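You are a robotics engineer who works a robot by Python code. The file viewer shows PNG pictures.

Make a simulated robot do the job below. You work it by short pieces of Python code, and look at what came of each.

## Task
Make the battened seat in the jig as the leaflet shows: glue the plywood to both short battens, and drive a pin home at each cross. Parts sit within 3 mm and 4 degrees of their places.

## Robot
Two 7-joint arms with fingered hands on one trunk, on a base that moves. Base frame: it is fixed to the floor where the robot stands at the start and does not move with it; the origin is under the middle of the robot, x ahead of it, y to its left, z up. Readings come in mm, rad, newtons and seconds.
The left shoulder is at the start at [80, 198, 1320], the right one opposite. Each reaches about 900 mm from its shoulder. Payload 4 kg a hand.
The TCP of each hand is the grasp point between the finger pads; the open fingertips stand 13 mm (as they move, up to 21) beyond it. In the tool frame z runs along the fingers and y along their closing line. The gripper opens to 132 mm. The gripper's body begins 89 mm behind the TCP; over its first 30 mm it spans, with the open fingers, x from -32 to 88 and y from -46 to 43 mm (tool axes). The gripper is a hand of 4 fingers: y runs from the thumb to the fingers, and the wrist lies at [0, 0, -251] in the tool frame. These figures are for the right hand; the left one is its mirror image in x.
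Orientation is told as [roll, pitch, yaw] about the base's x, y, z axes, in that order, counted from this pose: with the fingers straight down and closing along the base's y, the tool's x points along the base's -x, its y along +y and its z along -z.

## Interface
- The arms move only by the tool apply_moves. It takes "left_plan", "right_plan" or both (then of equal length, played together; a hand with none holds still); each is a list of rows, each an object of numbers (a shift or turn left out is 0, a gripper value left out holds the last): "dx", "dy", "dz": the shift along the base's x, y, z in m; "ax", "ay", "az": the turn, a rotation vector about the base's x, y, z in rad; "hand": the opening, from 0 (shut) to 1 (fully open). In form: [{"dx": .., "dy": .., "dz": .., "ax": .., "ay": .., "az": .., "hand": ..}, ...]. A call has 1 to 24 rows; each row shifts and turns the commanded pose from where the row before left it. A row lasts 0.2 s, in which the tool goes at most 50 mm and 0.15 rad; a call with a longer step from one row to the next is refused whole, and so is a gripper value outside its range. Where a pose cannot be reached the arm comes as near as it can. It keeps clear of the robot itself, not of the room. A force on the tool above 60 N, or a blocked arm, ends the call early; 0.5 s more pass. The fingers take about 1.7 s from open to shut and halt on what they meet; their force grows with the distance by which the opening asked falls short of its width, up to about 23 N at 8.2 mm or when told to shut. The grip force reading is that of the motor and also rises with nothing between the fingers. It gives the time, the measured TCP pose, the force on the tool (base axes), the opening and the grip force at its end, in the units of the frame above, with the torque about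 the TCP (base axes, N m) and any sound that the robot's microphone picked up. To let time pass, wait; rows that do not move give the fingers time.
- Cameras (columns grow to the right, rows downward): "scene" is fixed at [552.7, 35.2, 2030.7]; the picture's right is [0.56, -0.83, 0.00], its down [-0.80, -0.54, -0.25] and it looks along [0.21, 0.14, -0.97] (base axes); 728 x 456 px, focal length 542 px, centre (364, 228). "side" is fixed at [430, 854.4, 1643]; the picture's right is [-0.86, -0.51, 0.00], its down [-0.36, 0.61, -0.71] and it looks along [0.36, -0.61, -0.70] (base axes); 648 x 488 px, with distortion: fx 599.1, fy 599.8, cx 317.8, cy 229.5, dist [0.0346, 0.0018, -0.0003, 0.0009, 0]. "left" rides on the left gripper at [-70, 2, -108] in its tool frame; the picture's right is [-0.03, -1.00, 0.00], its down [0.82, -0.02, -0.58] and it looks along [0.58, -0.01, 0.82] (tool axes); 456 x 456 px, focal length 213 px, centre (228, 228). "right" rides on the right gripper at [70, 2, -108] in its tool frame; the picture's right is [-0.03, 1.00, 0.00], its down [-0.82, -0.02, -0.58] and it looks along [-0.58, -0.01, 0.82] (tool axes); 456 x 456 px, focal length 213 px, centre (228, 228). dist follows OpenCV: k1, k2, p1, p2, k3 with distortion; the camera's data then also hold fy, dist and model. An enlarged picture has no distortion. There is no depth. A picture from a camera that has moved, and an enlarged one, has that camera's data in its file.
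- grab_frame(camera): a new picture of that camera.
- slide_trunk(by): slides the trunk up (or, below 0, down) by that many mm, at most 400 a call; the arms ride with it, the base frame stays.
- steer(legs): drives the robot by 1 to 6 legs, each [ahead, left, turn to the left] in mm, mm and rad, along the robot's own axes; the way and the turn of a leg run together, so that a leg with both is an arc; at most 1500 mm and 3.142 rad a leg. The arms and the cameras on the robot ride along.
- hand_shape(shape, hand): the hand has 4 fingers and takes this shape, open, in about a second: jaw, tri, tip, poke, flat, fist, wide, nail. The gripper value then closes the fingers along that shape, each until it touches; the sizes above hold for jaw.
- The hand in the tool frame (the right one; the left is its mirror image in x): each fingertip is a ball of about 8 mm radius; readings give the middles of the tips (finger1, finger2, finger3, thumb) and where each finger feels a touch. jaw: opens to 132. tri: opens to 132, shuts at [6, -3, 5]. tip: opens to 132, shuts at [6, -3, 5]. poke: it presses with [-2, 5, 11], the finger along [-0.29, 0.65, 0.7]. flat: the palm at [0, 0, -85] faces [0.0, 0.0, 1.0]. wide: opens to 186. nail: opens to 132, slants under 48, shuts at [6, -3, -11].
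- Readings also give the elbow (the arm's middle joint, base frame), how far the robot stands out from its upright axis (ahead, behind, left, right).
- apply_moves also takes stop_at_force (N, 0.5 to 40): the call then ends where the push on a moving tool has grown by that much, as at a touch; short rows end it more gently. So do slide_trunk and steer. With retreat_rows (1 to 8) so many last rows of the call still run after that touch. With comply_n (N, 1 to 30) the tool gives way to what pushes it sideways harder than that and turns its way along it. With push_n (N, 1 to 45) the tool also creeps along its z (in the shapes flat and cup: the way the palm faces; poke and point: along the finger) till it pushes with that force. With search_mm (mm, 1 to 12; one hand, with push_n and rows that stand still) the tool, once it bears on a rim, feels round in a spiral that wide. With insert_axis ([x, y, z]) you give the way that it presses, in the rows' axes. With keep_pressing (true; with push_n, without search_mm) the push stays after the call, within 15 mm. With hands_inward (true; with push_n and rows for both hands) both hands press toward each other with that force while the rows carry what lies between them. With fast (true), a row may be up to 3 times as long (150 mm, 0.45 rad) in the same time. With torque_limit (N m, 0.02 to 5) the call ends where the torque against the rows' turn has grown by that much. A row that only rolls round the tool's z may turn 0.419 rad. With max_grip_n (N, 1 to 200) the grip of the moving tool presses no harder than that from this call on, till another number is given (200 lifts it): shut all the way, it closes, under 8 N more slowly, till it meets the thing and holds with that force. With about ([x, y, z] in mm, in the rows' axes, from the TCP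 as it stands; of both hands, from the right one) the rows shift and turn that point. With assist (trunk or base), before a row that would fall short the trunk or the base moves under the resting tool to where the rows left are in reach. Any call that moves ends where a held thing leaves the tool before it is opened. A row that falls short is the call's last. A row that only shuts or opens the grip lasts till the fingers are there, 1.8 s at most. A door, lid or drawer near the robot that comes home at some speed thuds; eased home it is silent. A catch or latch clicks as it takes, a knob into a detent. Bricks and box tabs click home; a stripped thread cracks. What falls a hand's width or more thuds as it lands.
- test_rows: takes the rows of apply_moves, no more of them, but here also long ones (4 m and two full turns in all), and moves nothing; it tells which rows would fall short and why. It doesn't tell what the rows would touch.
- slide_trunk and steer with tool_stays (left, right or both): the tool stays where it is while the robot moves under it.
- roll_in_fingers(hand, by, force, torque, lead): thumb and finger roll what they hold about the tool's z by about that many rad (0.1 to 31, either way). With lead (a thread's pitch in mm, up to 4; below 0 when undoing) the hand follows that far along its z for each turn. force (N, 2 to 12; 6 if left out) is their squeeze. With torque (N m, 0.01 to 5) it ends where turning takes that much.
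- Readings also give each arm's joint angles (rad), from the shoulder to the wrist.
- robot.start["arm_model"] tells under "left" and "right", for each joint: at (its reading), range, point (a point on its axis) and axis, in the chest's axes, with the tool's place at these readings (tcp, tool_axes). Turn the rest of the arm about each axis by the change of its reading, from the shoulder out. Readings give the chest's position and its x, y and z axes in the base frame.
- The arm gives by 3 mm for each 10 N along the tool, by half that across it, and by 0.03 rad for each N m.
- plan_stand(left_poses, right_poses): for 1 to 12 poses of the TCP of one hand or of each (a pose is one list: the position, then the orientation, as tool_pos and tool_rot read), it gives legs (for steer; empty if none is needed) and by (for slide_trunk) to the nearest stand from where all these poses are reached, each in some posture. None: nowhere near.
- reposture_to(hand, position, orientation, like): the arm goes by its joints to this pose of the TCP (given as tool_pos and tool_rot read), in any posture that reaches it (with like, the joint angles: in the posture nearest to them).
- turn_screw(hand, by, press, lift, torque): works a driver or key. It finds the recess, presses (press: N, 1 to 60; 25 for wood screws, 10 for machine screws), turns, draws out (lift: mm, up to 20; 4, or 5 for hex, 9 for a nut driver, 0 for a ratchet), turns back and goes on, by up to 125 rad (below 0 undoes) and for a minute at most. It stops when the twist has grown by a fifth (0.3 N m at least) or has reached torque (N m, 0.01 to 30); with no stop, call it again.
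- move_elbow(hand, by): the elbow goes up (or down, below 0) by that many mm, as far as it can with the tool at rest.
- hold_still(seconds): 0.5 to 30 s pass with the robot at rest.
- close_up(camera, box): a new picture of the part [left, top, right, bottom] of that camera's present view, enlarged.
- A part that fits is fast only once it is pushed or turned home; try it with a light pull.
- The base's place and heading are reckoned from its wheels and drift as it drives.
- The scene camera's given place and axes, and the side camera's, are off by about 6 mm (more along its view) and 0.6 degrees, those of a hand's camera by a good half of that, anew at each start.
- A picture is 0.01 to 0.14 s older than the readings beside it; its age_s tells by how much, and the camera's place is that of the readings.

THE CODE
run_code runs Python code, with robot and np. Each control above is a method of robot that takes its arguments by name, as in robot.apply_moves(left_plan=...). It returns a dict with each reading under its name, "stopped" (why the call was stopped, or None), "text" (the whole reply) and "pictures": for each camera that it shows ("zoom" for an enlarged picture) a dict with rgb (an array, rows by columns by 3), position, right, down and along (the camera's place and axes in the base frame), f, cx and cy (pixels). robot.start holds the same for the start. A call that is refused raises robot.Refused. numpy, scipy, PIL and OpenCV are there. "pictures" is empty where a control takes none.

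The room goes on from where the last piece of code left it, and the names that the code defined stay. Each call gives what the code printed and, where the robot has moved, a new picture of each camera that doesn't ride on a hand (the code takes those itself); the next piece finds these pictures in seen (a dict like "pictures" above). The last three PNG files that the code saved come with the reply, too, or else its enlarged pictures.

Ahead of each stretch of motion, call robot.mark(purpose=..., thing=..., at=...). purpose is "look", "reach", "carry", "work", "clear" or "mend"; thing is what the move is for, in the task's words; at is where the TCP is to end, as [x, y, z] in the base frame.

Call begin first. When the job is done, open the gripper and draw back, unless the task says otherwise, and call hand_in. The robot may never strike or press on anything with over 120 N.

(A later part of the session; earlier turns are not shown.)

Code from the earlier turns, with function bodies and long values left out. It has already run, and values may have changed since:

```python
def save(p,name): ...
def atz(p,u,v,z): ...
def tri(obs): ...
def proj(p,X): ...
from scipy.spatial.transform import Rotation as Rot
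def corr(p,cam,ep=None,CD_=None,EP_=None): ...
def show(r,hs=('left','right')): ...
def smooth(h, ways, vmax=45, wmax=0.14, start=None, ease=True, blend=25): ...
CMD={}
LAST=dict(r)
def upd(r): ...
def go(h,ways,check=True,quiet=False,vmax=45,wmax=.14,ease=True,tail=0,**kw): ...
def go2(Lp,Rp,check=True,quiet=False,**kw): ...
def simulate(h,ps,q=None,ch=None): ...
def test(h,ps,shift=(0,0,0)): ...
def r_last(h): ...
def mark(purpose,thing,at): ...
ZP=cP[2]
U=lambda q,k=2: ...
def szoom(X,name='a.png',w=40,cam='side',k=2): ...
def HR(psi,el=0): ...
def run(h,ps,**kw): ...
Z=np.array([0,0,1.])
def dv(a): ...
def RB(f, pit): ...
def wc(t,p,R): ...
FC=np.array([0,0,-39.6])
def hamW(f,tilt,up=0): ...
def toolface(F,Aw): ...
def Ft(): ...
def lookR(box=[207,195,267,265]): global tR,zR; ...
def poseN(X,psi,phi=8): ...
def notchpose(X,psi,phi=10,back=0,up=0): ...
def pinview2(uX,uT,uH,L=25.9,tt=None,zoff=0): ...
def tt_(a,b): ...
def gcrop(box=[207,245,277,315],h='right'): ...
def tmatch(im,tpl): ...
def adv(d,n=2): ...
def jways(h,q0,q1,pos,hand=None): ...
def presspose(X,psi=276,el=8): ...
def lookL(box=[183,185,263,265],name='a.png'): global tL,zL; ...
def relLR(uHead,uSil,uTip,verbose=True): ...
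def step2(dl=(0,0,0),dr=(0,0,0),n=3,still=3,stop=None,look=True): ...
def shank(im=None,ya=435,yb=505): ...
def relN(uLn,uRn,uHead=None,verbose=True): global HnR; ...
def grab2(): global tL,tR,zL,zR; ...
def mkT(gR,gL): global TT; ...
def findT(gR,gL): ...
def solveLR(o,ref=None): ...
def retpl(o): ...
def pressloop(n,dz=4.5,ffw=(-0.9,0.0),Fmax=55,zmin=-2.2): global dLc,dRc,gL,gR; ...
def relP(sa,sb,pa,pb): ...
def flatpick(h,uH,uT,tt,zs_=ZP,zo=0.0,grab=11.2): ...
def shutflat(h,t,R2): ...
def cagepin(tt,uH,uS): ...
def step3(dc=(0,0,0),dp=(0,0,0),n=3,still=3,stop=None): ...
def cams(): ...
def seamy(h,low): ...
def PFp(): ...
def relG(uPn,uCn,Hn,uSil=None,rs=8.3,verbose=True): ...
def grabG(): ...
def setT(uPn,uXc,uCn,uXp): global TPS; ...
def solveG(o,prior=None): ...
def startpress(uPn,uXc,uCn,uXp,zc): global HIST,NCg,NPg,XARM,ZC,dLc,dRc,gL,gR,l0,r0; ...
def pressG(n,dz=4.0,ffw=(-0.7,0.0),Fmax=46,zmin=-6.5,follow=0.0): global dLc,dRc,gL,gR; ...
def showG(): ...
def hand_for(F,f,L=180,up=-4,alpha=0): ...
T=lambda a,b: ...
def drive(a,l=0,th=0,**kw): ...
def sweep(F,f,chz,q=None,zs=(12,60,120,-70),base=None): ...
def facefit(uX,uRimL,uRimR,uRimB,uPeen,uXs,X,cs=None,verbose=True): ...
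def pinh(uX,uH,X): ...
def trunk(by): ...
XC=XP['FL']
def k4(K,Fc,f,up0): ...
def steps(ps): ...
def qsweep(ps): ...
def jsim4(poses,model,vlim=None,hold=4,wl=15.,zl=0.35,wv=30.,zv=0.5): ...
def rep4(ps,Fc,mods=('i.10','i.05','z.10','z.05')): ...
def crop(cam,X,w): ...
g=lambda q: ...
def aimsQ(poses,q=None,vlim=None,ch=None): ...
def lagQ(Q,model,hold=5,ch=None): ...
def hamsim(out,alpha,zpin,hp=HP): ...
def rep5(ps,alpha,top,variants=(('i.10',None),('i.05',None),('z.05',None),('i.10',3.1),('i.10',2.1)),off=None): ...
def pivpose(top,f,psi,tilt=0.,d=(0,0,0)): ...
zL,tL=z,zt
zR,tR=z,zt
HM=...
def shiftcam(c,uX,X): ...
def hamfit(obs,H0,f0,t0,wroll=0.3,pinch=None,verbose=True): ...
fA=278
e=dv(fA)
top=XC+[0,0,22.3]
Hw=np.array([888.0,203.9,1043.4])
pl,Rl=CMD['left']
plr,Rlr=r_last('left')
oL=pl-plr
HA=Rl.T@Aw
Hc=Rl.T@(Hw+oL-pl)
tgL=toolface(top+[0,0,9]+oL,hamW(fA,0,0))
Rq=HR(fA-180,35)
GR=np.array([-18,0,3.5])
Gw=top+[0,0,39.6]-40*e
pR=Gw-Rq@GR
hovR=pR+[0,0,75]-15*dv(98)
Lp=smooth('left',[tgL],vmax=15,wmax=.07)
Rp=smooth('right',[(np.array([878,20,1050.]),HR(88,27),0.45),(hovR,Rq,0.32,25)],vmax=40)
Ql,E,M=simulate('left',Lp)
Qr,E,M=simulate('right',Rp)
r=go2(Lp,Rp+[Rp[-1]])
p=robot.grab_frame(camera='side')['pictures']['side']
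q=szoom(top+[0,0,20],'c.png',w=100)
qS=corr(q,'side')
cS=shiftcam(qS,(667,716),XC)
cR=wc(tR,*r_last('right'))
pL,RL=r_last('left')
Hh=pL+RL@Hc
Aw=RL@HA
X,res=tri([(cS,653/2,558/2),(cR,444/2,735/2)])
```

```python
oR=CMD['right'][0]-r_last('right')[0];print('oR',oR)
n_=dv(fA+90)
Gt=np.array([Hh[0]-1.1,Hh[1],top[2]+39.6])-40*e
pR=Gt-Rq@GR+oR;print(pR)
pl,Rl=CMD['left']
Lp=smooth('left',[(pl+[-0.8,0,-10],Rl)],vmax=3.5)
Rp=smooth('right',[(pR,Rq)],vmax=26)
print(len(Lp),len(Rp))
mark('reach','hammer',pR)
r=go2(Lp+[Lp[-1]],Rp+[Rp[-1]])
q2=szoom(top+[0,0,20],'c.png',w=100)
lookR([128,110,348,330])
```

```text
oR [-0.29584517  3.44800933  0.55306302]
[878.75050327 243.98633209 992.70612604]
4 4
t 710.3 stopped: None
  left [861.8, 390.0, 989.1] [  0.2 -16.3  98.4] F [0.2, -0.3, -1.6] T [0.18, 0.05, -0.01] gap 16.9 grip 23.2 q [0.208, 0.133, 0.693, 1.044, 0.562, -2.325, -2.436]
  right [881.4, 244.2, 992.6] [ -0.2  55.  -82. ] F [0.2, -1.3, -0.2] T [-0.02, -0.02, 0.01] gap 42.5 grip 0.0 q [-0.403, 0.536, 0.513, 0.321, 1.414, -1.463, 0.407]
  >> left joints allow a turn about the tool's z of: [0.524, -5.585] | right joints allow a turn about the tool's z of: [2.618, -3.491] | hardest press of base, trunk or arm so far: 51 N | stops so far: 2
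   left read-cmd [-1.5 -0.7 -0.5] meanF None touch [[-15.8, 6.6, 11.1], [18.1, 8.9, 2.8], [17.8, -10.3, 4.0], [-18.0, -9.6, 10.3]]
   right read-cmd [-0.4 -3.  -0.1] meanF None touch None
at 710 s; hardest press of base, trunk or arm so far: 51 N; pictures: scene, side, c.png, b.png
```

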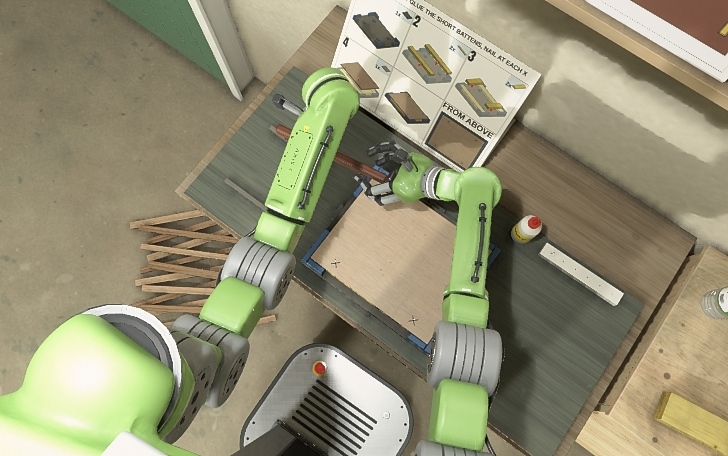

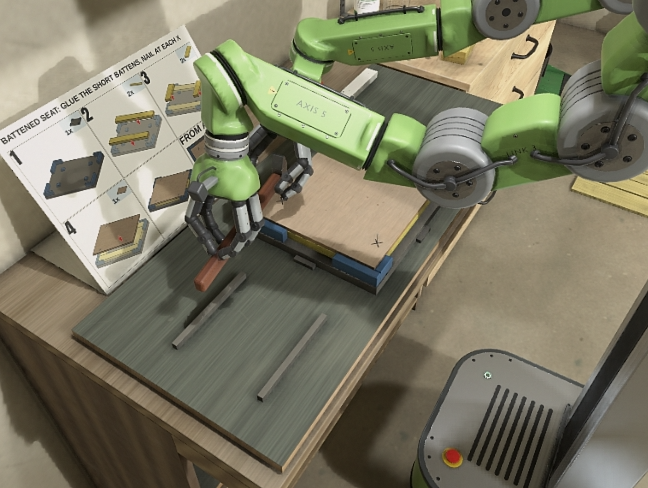

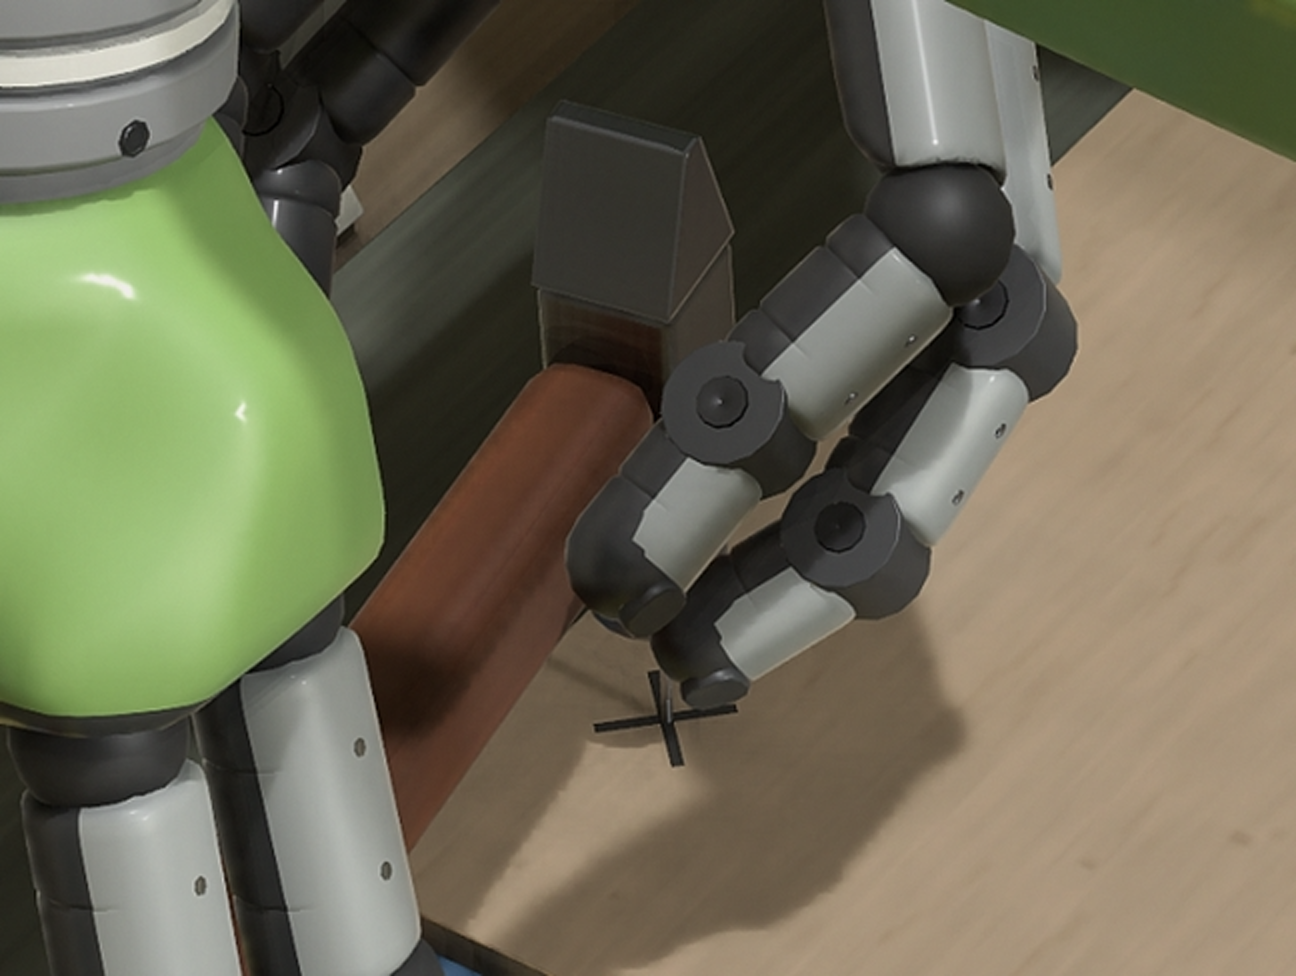

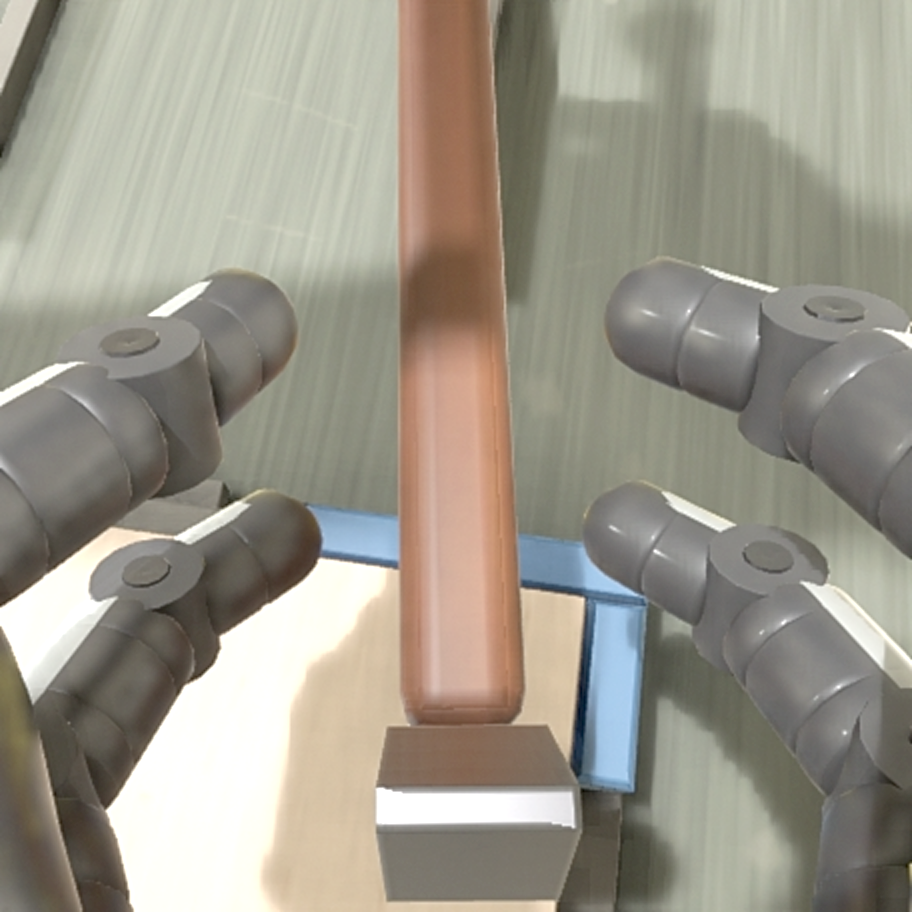

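```python
pR=CMD['right'][0]+1.0*Rq[:,1]
mark('reach','hammer',pR)
r=run('right',[(pR,Rq,0.12),(pR,Rq,0.0),(pR,Rq,0.0)])
show(r,('left',))
q2=szoom(top+[0,0,20],'c.png',w=100)
lookR([128,110,348,330])
lookL([108,0,348,240],'a.png')
```

```text
t 713.0 stopped: None
  right [882.2, 244.5, 993.0] [ -0.2  55.  -82.2] F [-0.2, 0.8, -0.4] T [0.0, 0.0, 0.01] gap 1.6 grip 22.8 q [-0.403, 0.548, 0.504, 0.316, 1.414, -1.461, 0.405]
  >> right joints allow a turn about the tool's z of: [2.618, -3.491] | hardest press of base, trunk or arm so far: 51 N | stops so far: 2
 tips [[17.9, 6.3, 4.9], [-18.1, 13.7, 5.5], [-18.5, -15.8, 4.3], [19.1, -4.8, 4.9]] touch [None, [-18.3, 7.9, 4.5], [-18.2, -10.6, 4.3], None] meanF [-0.14, 0.03, 0.29]
t 713.0 stopped: None
  left [861.8, 389.9, 988.9] [  0.2 -16.3  98.4] F [-0.2, 1.0, -2.3] T [0.25, 0.02, -0.05] gap 16.7 grip 22.6 q [0.208, 0.133, 0.695, 1.044, 0.562, -2.325, -2.435]
  >> right joints allow a turn about the tool's z of: [2.618, -3.491] | hardest press of base, trunk or arm so far: 51 N | stops so far: 2
at 713 s; hardest press of base, trunk or arm so far: 51 N; pictures: scene, side, c.png, b.png, a.png
```

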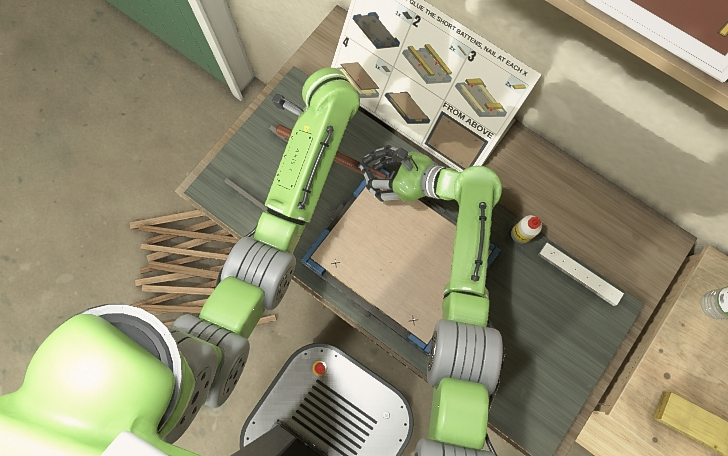

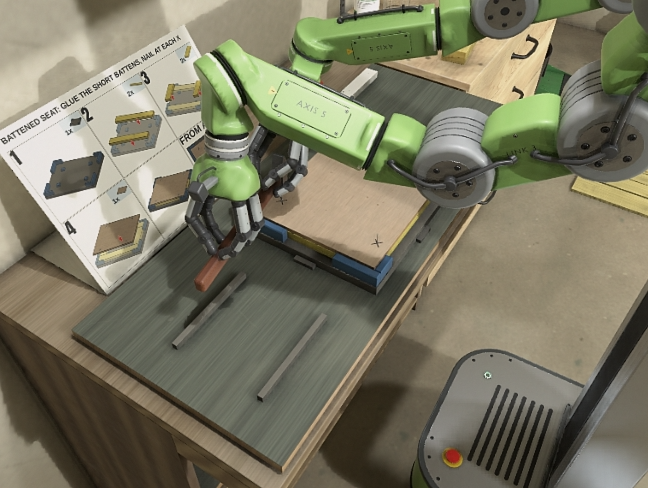

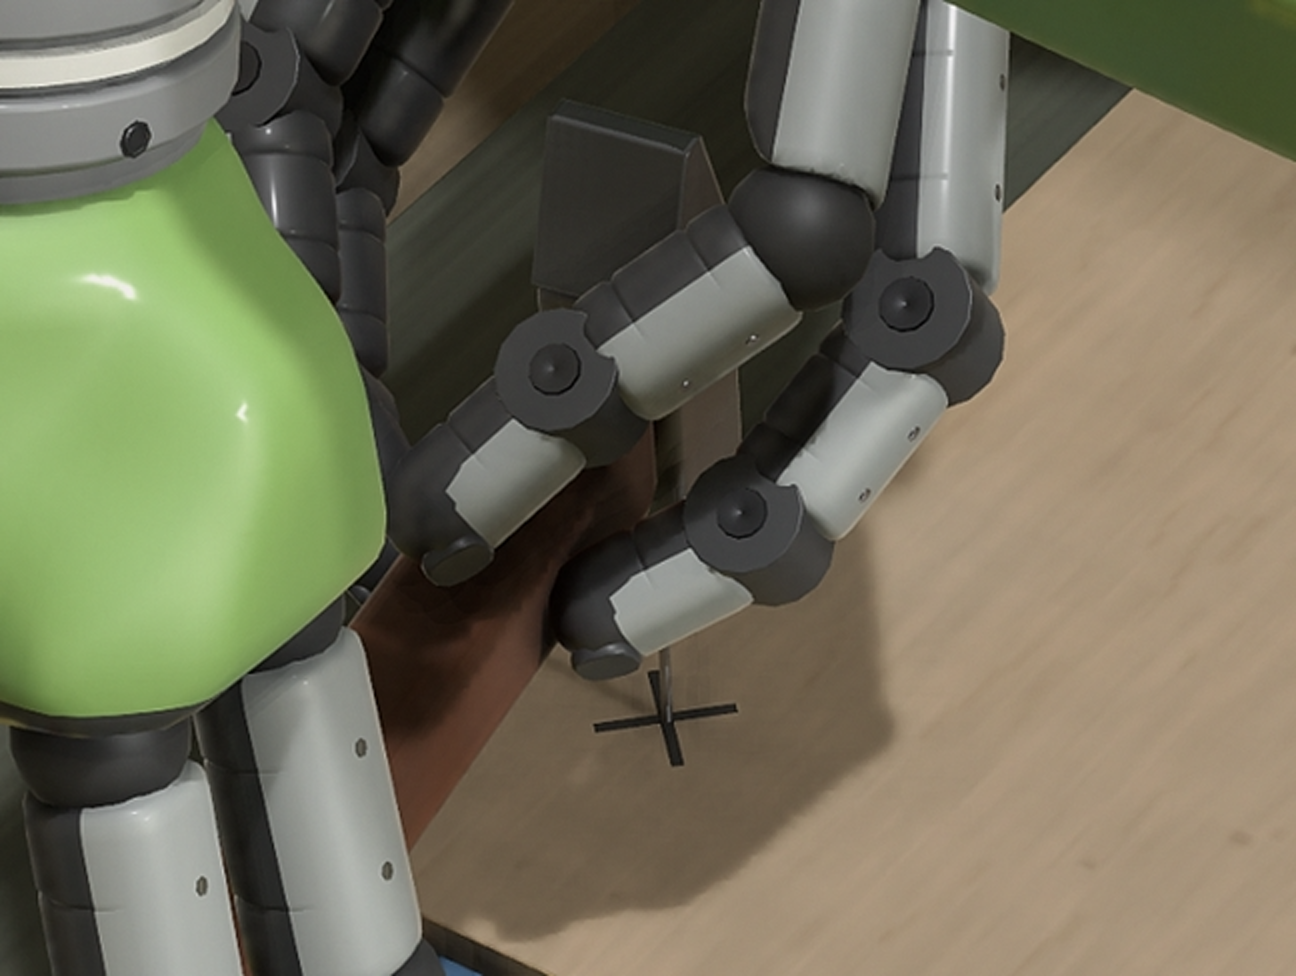

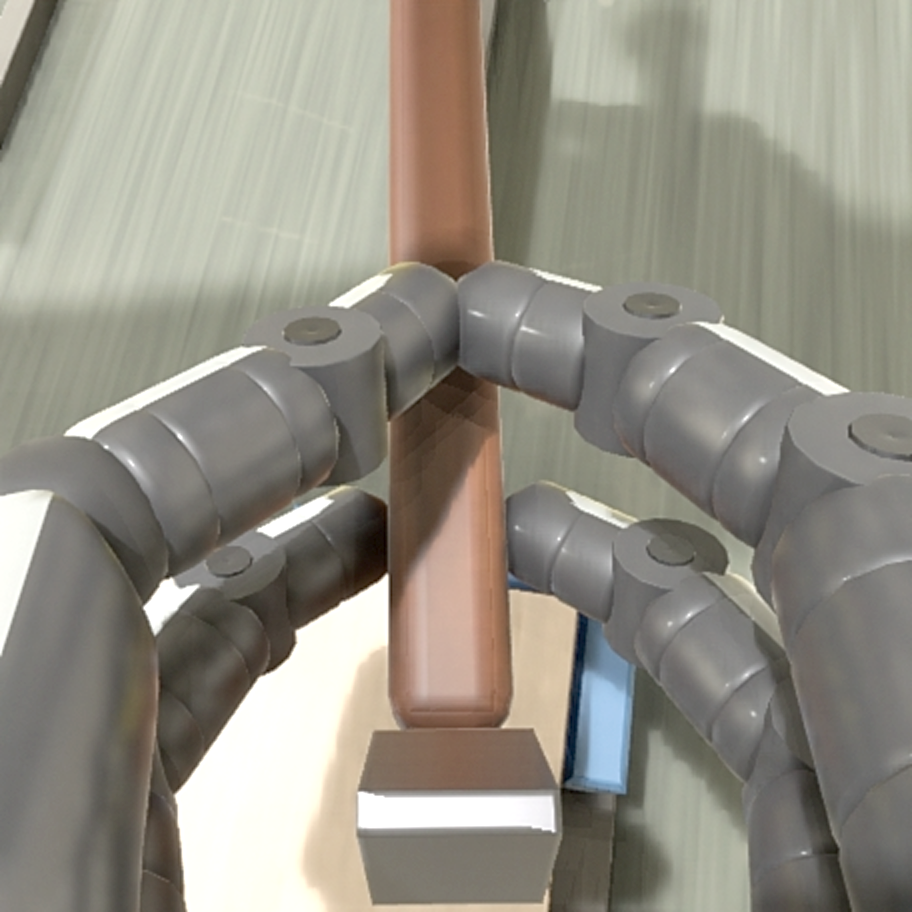

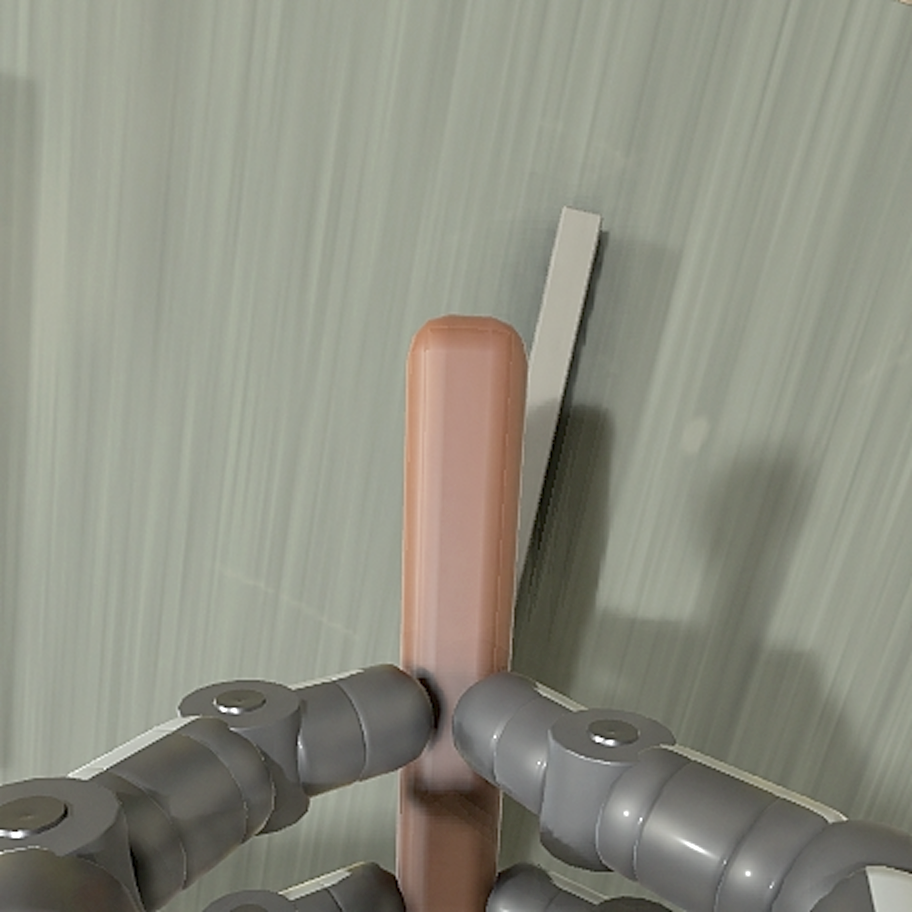

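```python
oL=CMD['left'][0]-r_last('left')[0];print('oL',oL)
# tail as seen by the left camera
cL=wc(tL,*r_last('left'));zax=top[2]+39.6
for nm,uv,zz in [('tail top',(468,322),zax+11),('L',(407,380),zax+5),('R',(528,380),zax+5),('L2',(400,800),zax+5),('R2',(500,800),zax+5)]:
    print(nm,atz(cL,uv[0]/2,uv[1]/2,zz).round(1))
pL,RL=r_last('left');print('model tail',pL+RL@(Hc+HA@HM['tail']),'head',pL+RL@Hc,RL@HA[:,0])
GL=np.array([18,0,3.5]);RH=RB(fA,90)
Ph=np.array([Hh[0],Hh[1],zax])-250*e;print(Ph,Ph-RH@GL)
```

```text
oL [1.45723933 0.7755703  0.67614779]
tail top [849.5 456.5 986.4]
L [841.9 449.4 980.4]
R [859.3 452.5 980.4]
L2 [850.6 386.9 980.4]
R2 [867.5 389.8 980.4]
model tail [848.80934357 457.94385407 972.6683449 ] head [889.03387307 193.99144607 972.33139485] [ 0.15065367 -0.9885858  -0.00126199]
[851.95785888 441.10984786 975.40080869] [849.45274306 458.9346731  978.90080869]
at 713 s; hardest press of base, trunk or arm so far: 51 N; pictures: none, as the robot has not moved
```

```python
pH=Ph-RH@GL+[1.3,1.0,0.3]
mark('reach','hammer',pH)
pl,Rl=CMD['left']
r=run('left',[(pl,Rl,0.29)])
show(r,('right',))
r=go('left',[(pH,RH)],vmax=30,wmax=.1)
show(r,('right',))
lookL([128,110,348,330],'a.png')
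q2=szoom(Ph,'c.png',w=100)
lookR([128,110,348,330])
```

```text
t 714.4 stopped: None
  left [862.0, 390.1, 988.7] [  0.3 -16.3  98.4] F [0.0, 0.4, -0.9] T [-0.01, 0.0, 0.04] gap 38.6 grip 0.1 q [0.208, 0.134, 0.693, 1.04, 0.562, -2.323, -2.436]
  >> left joints allow a turn about the tool's z of: [0.524, -5.585] | hardest press of base, trunk or arm so far: 51 N | stops so far: 2
 tips [[-18.0, 26.9, 4.9], [17.8, 27.3, 5.5], [18.1, -27.5, 5.1], [-18.1, -26.4, 4.7]] touch None meanF [0.19, -0.38, -0.3]
t 714.4 stopped: None
  right [883.0, 245.3, 992.4] [ -0.2  55.  -82.2] F [-0.7, -0.1, -2.8] T [0.01, 0.02, -0.01] gap 2.2 grip 24.1 q [-0.403, 0.548, 0.501, 0.316, 1.414, -1.459, 0.403]
  >> left joints allow a turn about the tool's z of: [0.524, -5.585] | hardest press of base, trunk or arm so far: 51 N | stops so far: 2
t 715.7 stopped: None
  left [851.9, 462.8, 978.5] [ 0.1  0.  98.4] F [0.2, -0.4, -0.7] T [0.02, -0.04, 0.0] gap 37.3 grip 0.0 q [0.496, 0.267, 0.639, 0.906, 0.826, -2.278, -2.674]
  >> left joints allow a turn about the tool's z of: [0.349, -5.934] | hardest press of base, trunk or arm so far: 51 N | stops so far: 2
  cmd [850.8 459.9 979.2] read-cmd [-2.2 -0.4 -0.7] cam-cmd [-0.9 -2.4 -1.1] [-0.    0.17  0.54] meanF None
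t 715.7 stopped: None
  right [883.2, 245.3, 992.5] [ -0.2  55.1 -82.2] F [-0.8, 0.4, -3.1] T [0.02, 0.02, 0.02] gap 2.2 grip 23.2 q [-0.401, 0.546, 0.504, 0.318, 1.414, -1.461, 0.403]
  >> left joints allow a turn about the tool's z of: [0.349, -5.934] | hardest press of base, trunk or arm so far: 51 N | stops so far: 2
at 716 s; hardest press of base, trunk or arm so far: 51 N; pictures: scene, side, a.png, c.png, b.png
```

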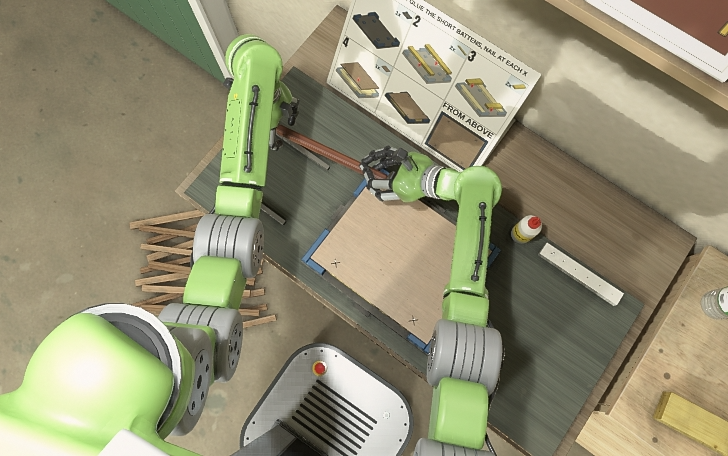

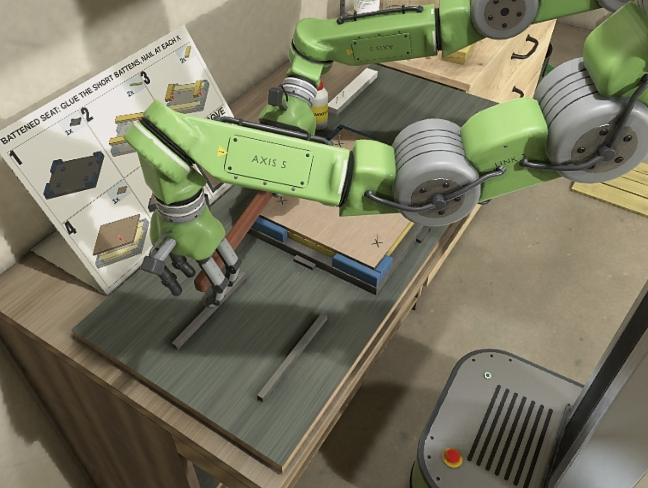

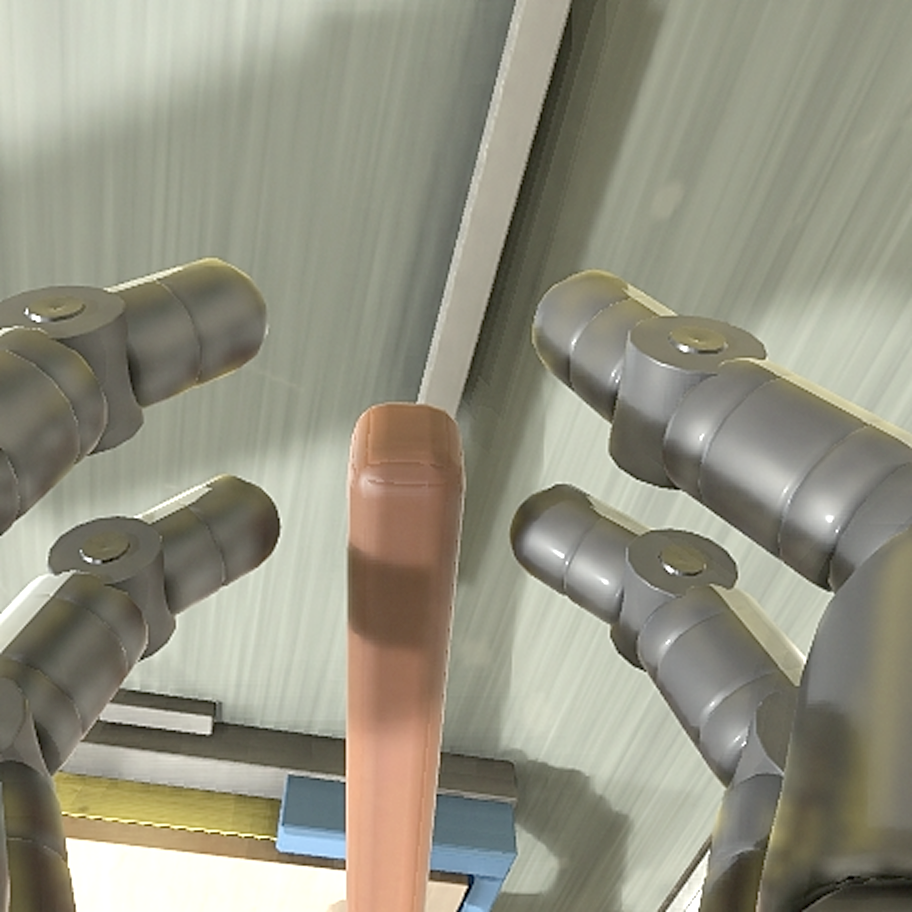

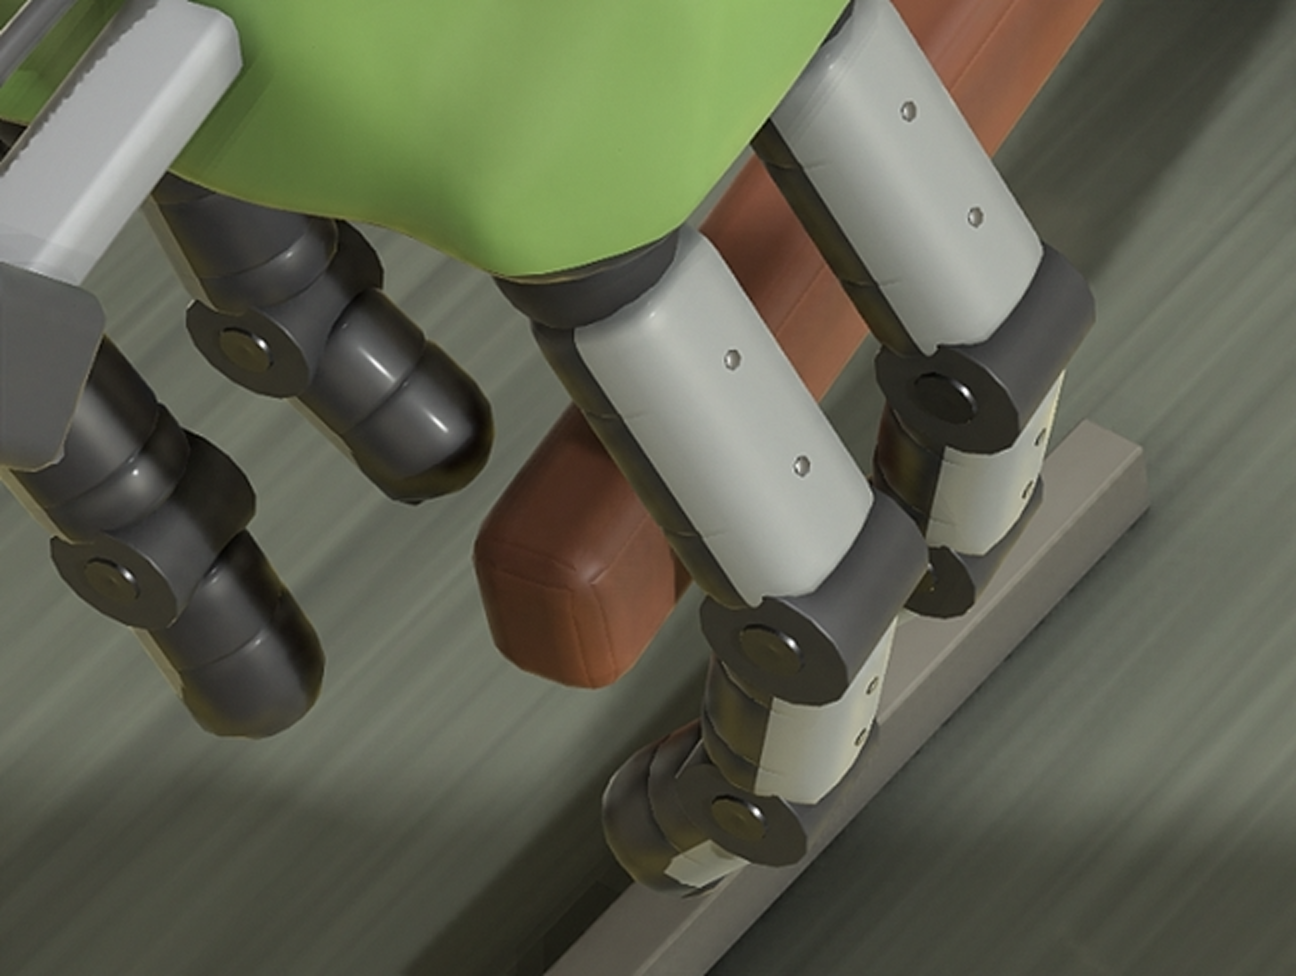

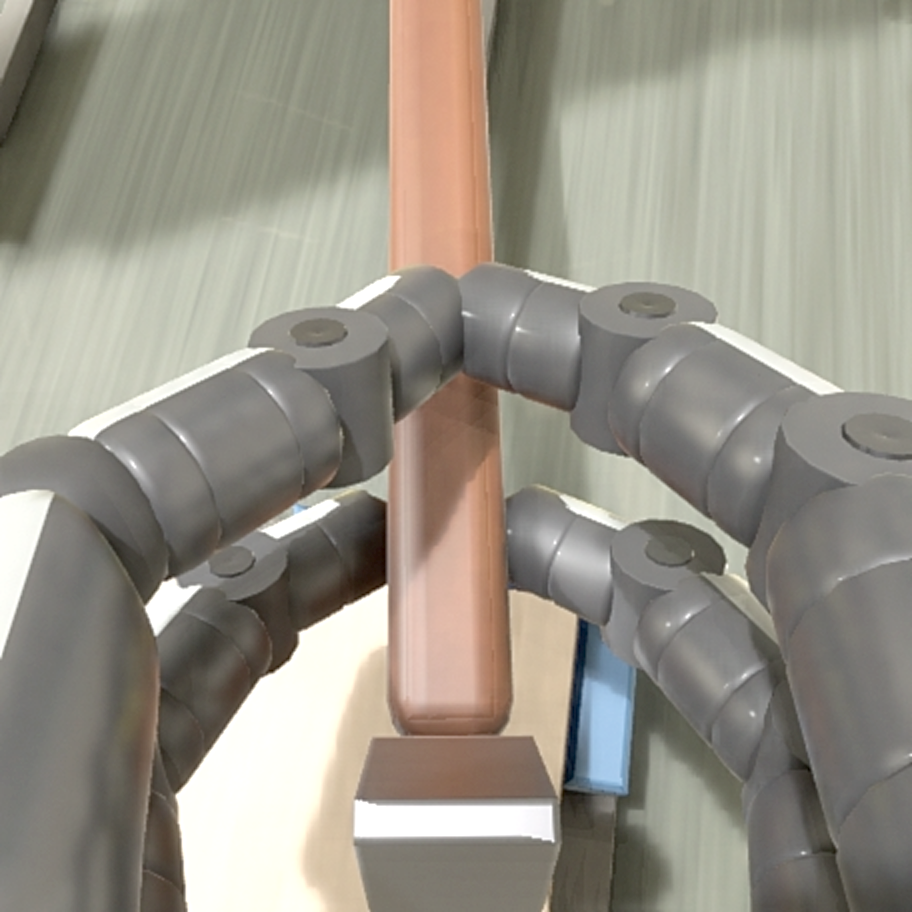

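```python
pL,RL=r_last('left');cL=wc(tL,pL,RL);cS=corr(q2,'side')
tips=np.array(LAST['left_fingertips']);print(tips)
for t_ in tips: print(t_,(proj(cS,pL+RL@t_)*2).round(),(proj(cL,pL+RL@t_)*2).round())
X,res=tri([(cS,545/2,625/2),(cL,408/2,437/2)]);print(X,res,RL.T@(X-pL))
```

```text
[[-18.   26.9   4.9]
 [ 17.8  27.3   5.5]
 [ 18.1 -27.5   5.1]
 [-18.4 -26.7   5.8]]
[-18.   26.9   4.9] [705. 810.] [215. 310.]
[17.8 27.3  5.5] [867. 578.] [235. 511.]
[ 18.1 -27.5   5.1] [439. 435.] [566. 521.]
[-18.4 -26.7   5.8] [276. 675.] [593. 315.]
[849.14480342 461.45446837 976.78153366] [1.7850943351779875, 1.7850943351778317] [-1.80011104 -0.91655056  1.71663668]
at 716 s; hardest press of base, trunk or arm so far: 51 N; pictures: none, as the robot has not moved
```

```python
pH=CMD['left'][0]+[0,0,2.2]-1.2*RH[:,1]
mark('reach','hammer',pH)
r=run('left',[(pH,RH,0.2),(pH,RH,0.0),(pH,RH,0.0)])
show(r,('right',))
lookL([128,110,348,330],'a.png')
q2=szoom(Ph,'c.png',w=100)
lookR([128,110,348,330])
```

```text
t 717.7 stopped: None
  left [852.9, 463.9, 980.5] [ 0.1 -0.1 98.4] F [0.3, 0.3, 0.1] T [-0.01, 0.01, -0.02] gap 4.3 grip 22.6 q [0.494, 0.272, 0.641, 0.902, 0.826, -2.279, -2.67]
  >> left joints allow a turn about the tool's z of: [0.349, -5.934] | hardest press of base, trunk or arm so far: 51 N | stops so far: 2
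 tips [[-18.1, 4.6, 3.3], [17.6, 14.1, 4.0], [16.9, -13.2, 5.2], [-18.4, -4.0, 4.6]] touch [None, [18.3, 10.2, 3.4], [17.9, -8.2, 4.8], None] meanF [0.01, -0.05, 0.25]
t 717.7 stopped: None
  right [883.2, 245.4, 992.6] [ -0.2  55.2 -82. ] F [0.3, -0.6, -2.0] T [0.02, 0.02, -0.02] gap 2.2 grip 22.8 q [-0.403, 0.548, 0.503, 0.316, 1.414, -1.461, 0.403]
  >> left joints allow a turn about the tool's z of: [0.349, -5.934] | hardest press of base, trunk or arm so far: 51 N | stops so far: 2
at 718 s; hardest press of base, trunk or arm so far: 51 N; pictures: scene, side, a.png, c.png, b.png
```

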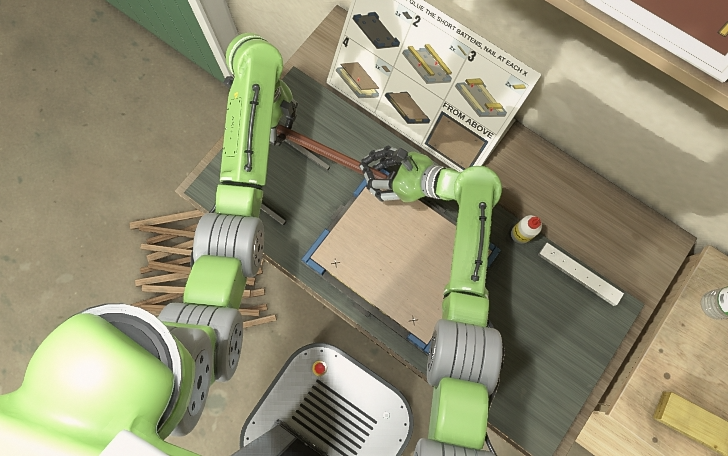

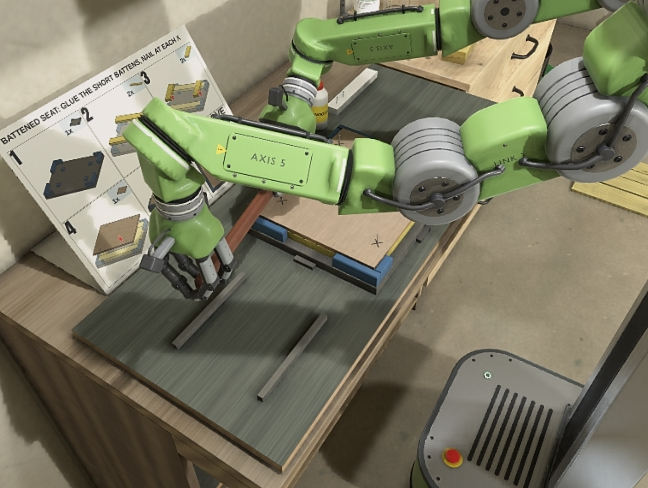

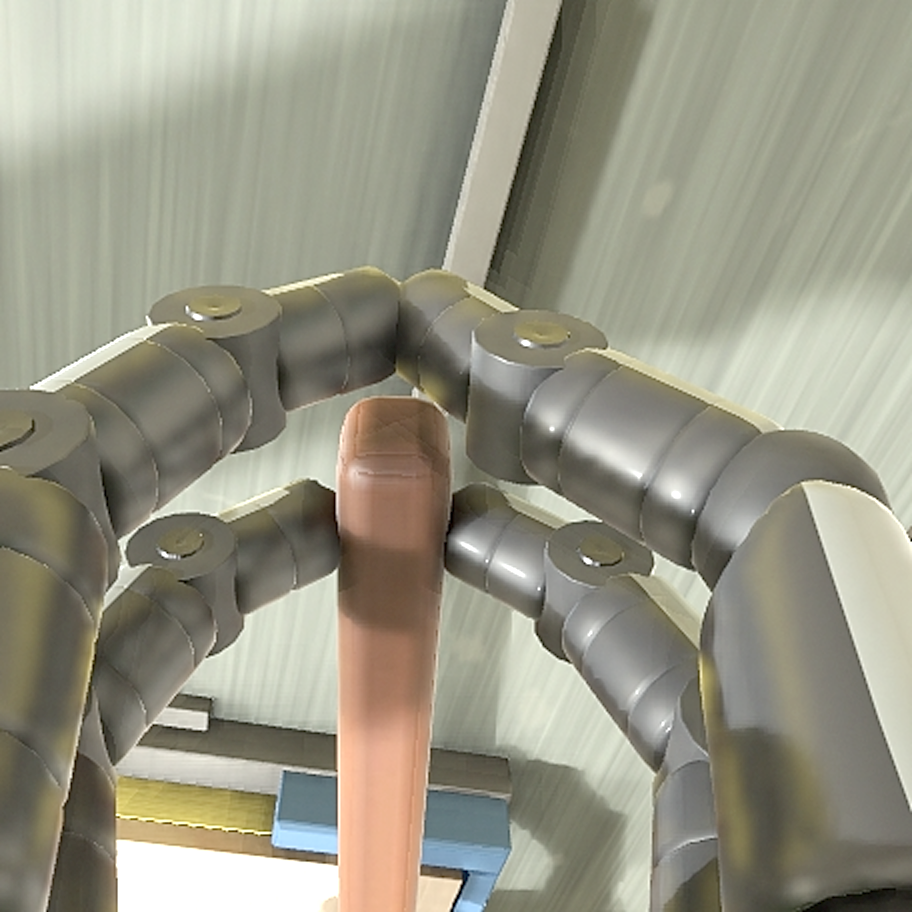

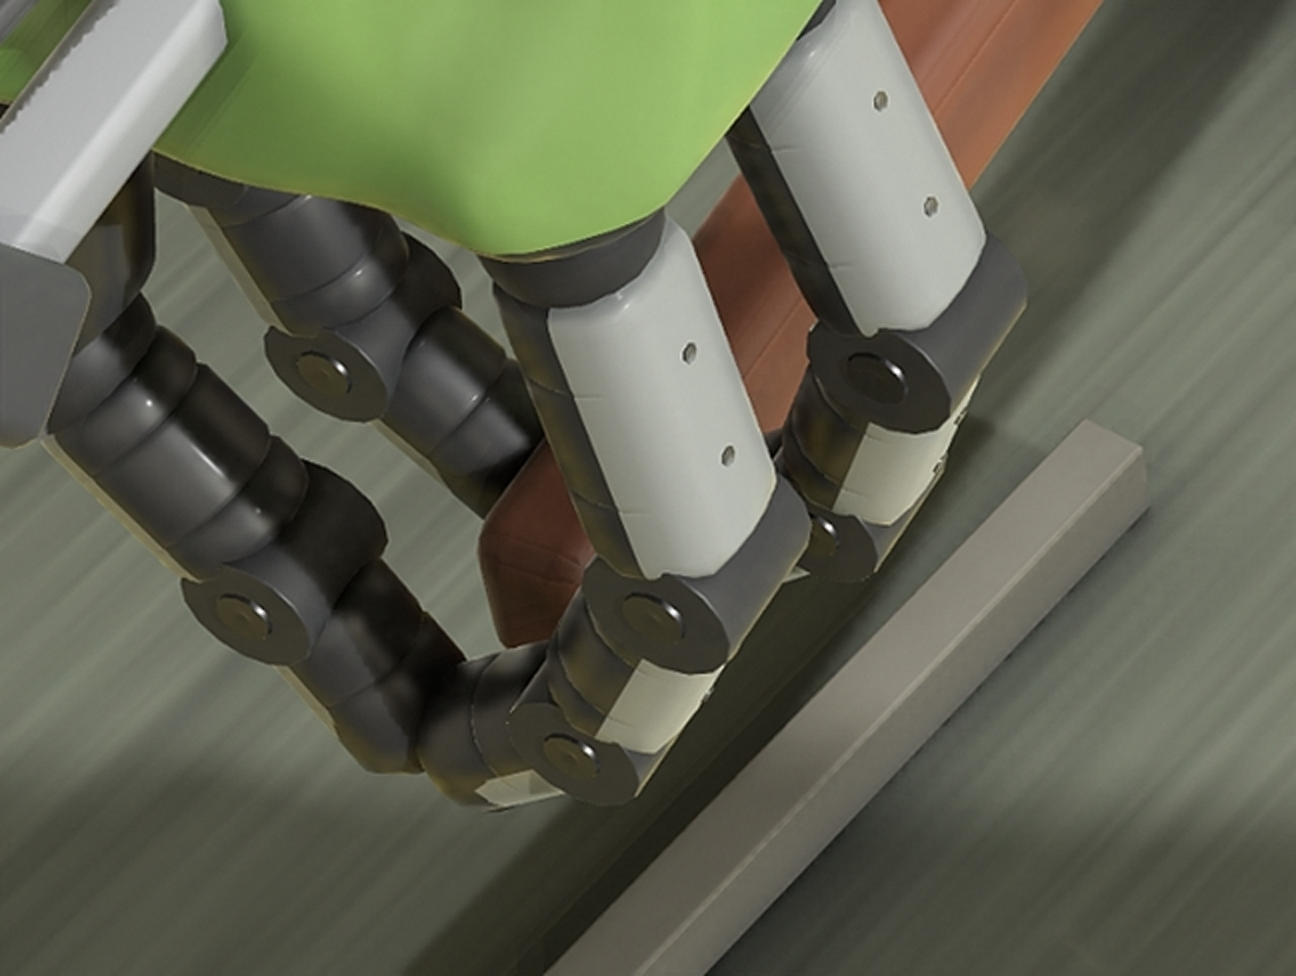

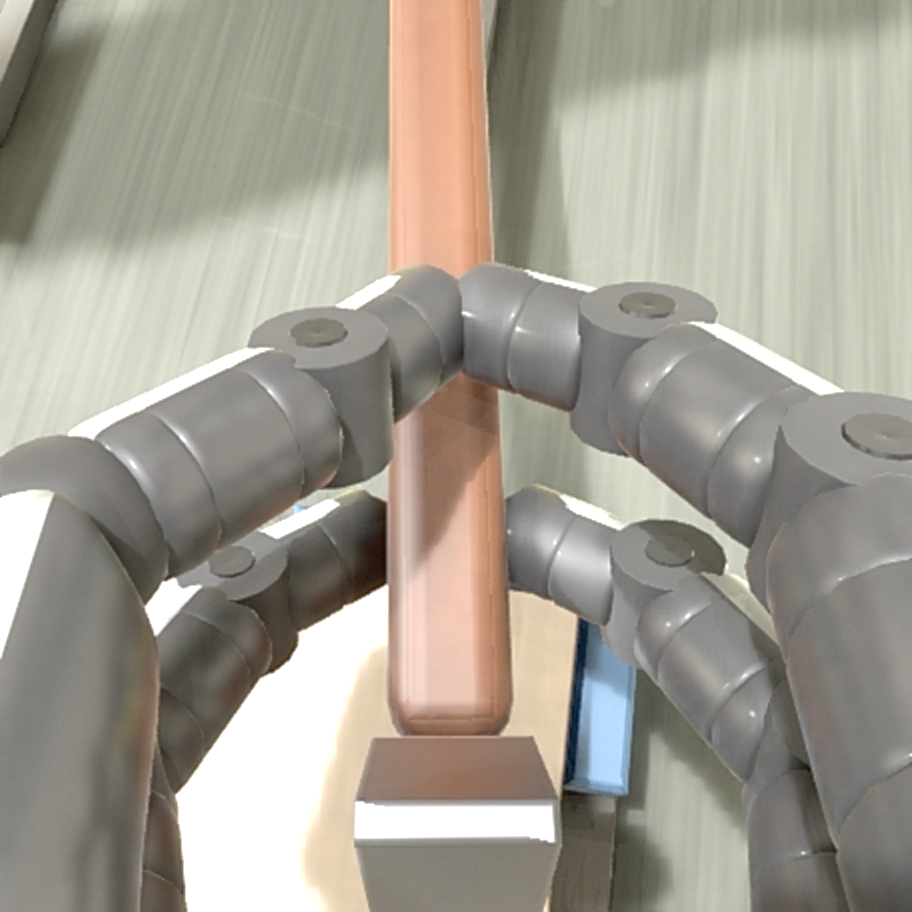

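```python
pL,RL=r_last('left');pr,Rr=r_last('right')
PHg=pL+RL@[17.5,0,4.3];Gp=pr+Rr@[-18.3,-1,4.5];print('hinge',PHg,'pinch',Gp,np.linalg.norm(Gp-PHg),Gp-PHg,np.degrees(np.arctan2(*(Gp-PHg)[1::-1])))
def arc(th,p0,rv_,ax):
    return p0+Rot.from_rotvec(np.radians(th)*ax).as_matrix()@rv_-rv_
rvec=Gp-PHg;ax=np.cross(rvec,Z);ax/=np.linalg.norm(ax);print(ax,arc(35,pR,rvec,ax))
ps=[(arc(t,pR,rvec,ax),Rq) for t in (4,13,23,31,35)]
print(test('right',ps)['text'][:300])
Q,E,Mg=simulate('right',ps);print(Q.round(2),Mg)
lookL([178,340,258,420],'a.png');zL0=zL
q2=szoom(top,'c.png',w=54)
```

```text
hinge [852.07186748 443.33911111 976.16501722] pinch [880.09070203 235.35492724 975.00933105] 209.86617507713333 [  28.01883455 -207.98418387   -1.15568618] -82.3275235098586
[-0.99104745 -0.13351013  0.        ] [ 874.76212283  281.08207973 1113.28759716]
every row is in reach
right fingertips at the last pose, as now bent (base frame): [[881.0, 296.0, 1125.0], [891.0, 276.0, 1096.0], [863.0, 272.0, 1097.0], [871.0, 295.0, 1127.0]]
[[-0.41  0.55  0.53  0.31  1.41 -1.47  0.44]
 [-0.42  0.49  0.65  0.33  1.41 -1.53  0.54]
 [-0.44  0.47  0.74  0.34  1.4  -1.57  0.63]
 [-0.46  0.48  0.79  0.34  1.39 -1.58  0.7 ]
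 [-0.47  0.5   0.8   0.34  1.39 -1.59  0.73]] [187.62517368 179.64040184 175.8696724  176.02847411 177.00293948]
at 718 s; hardest press of base, trunk or arm so far: 51 N; pictures: scene, side, a.png, c.png
```

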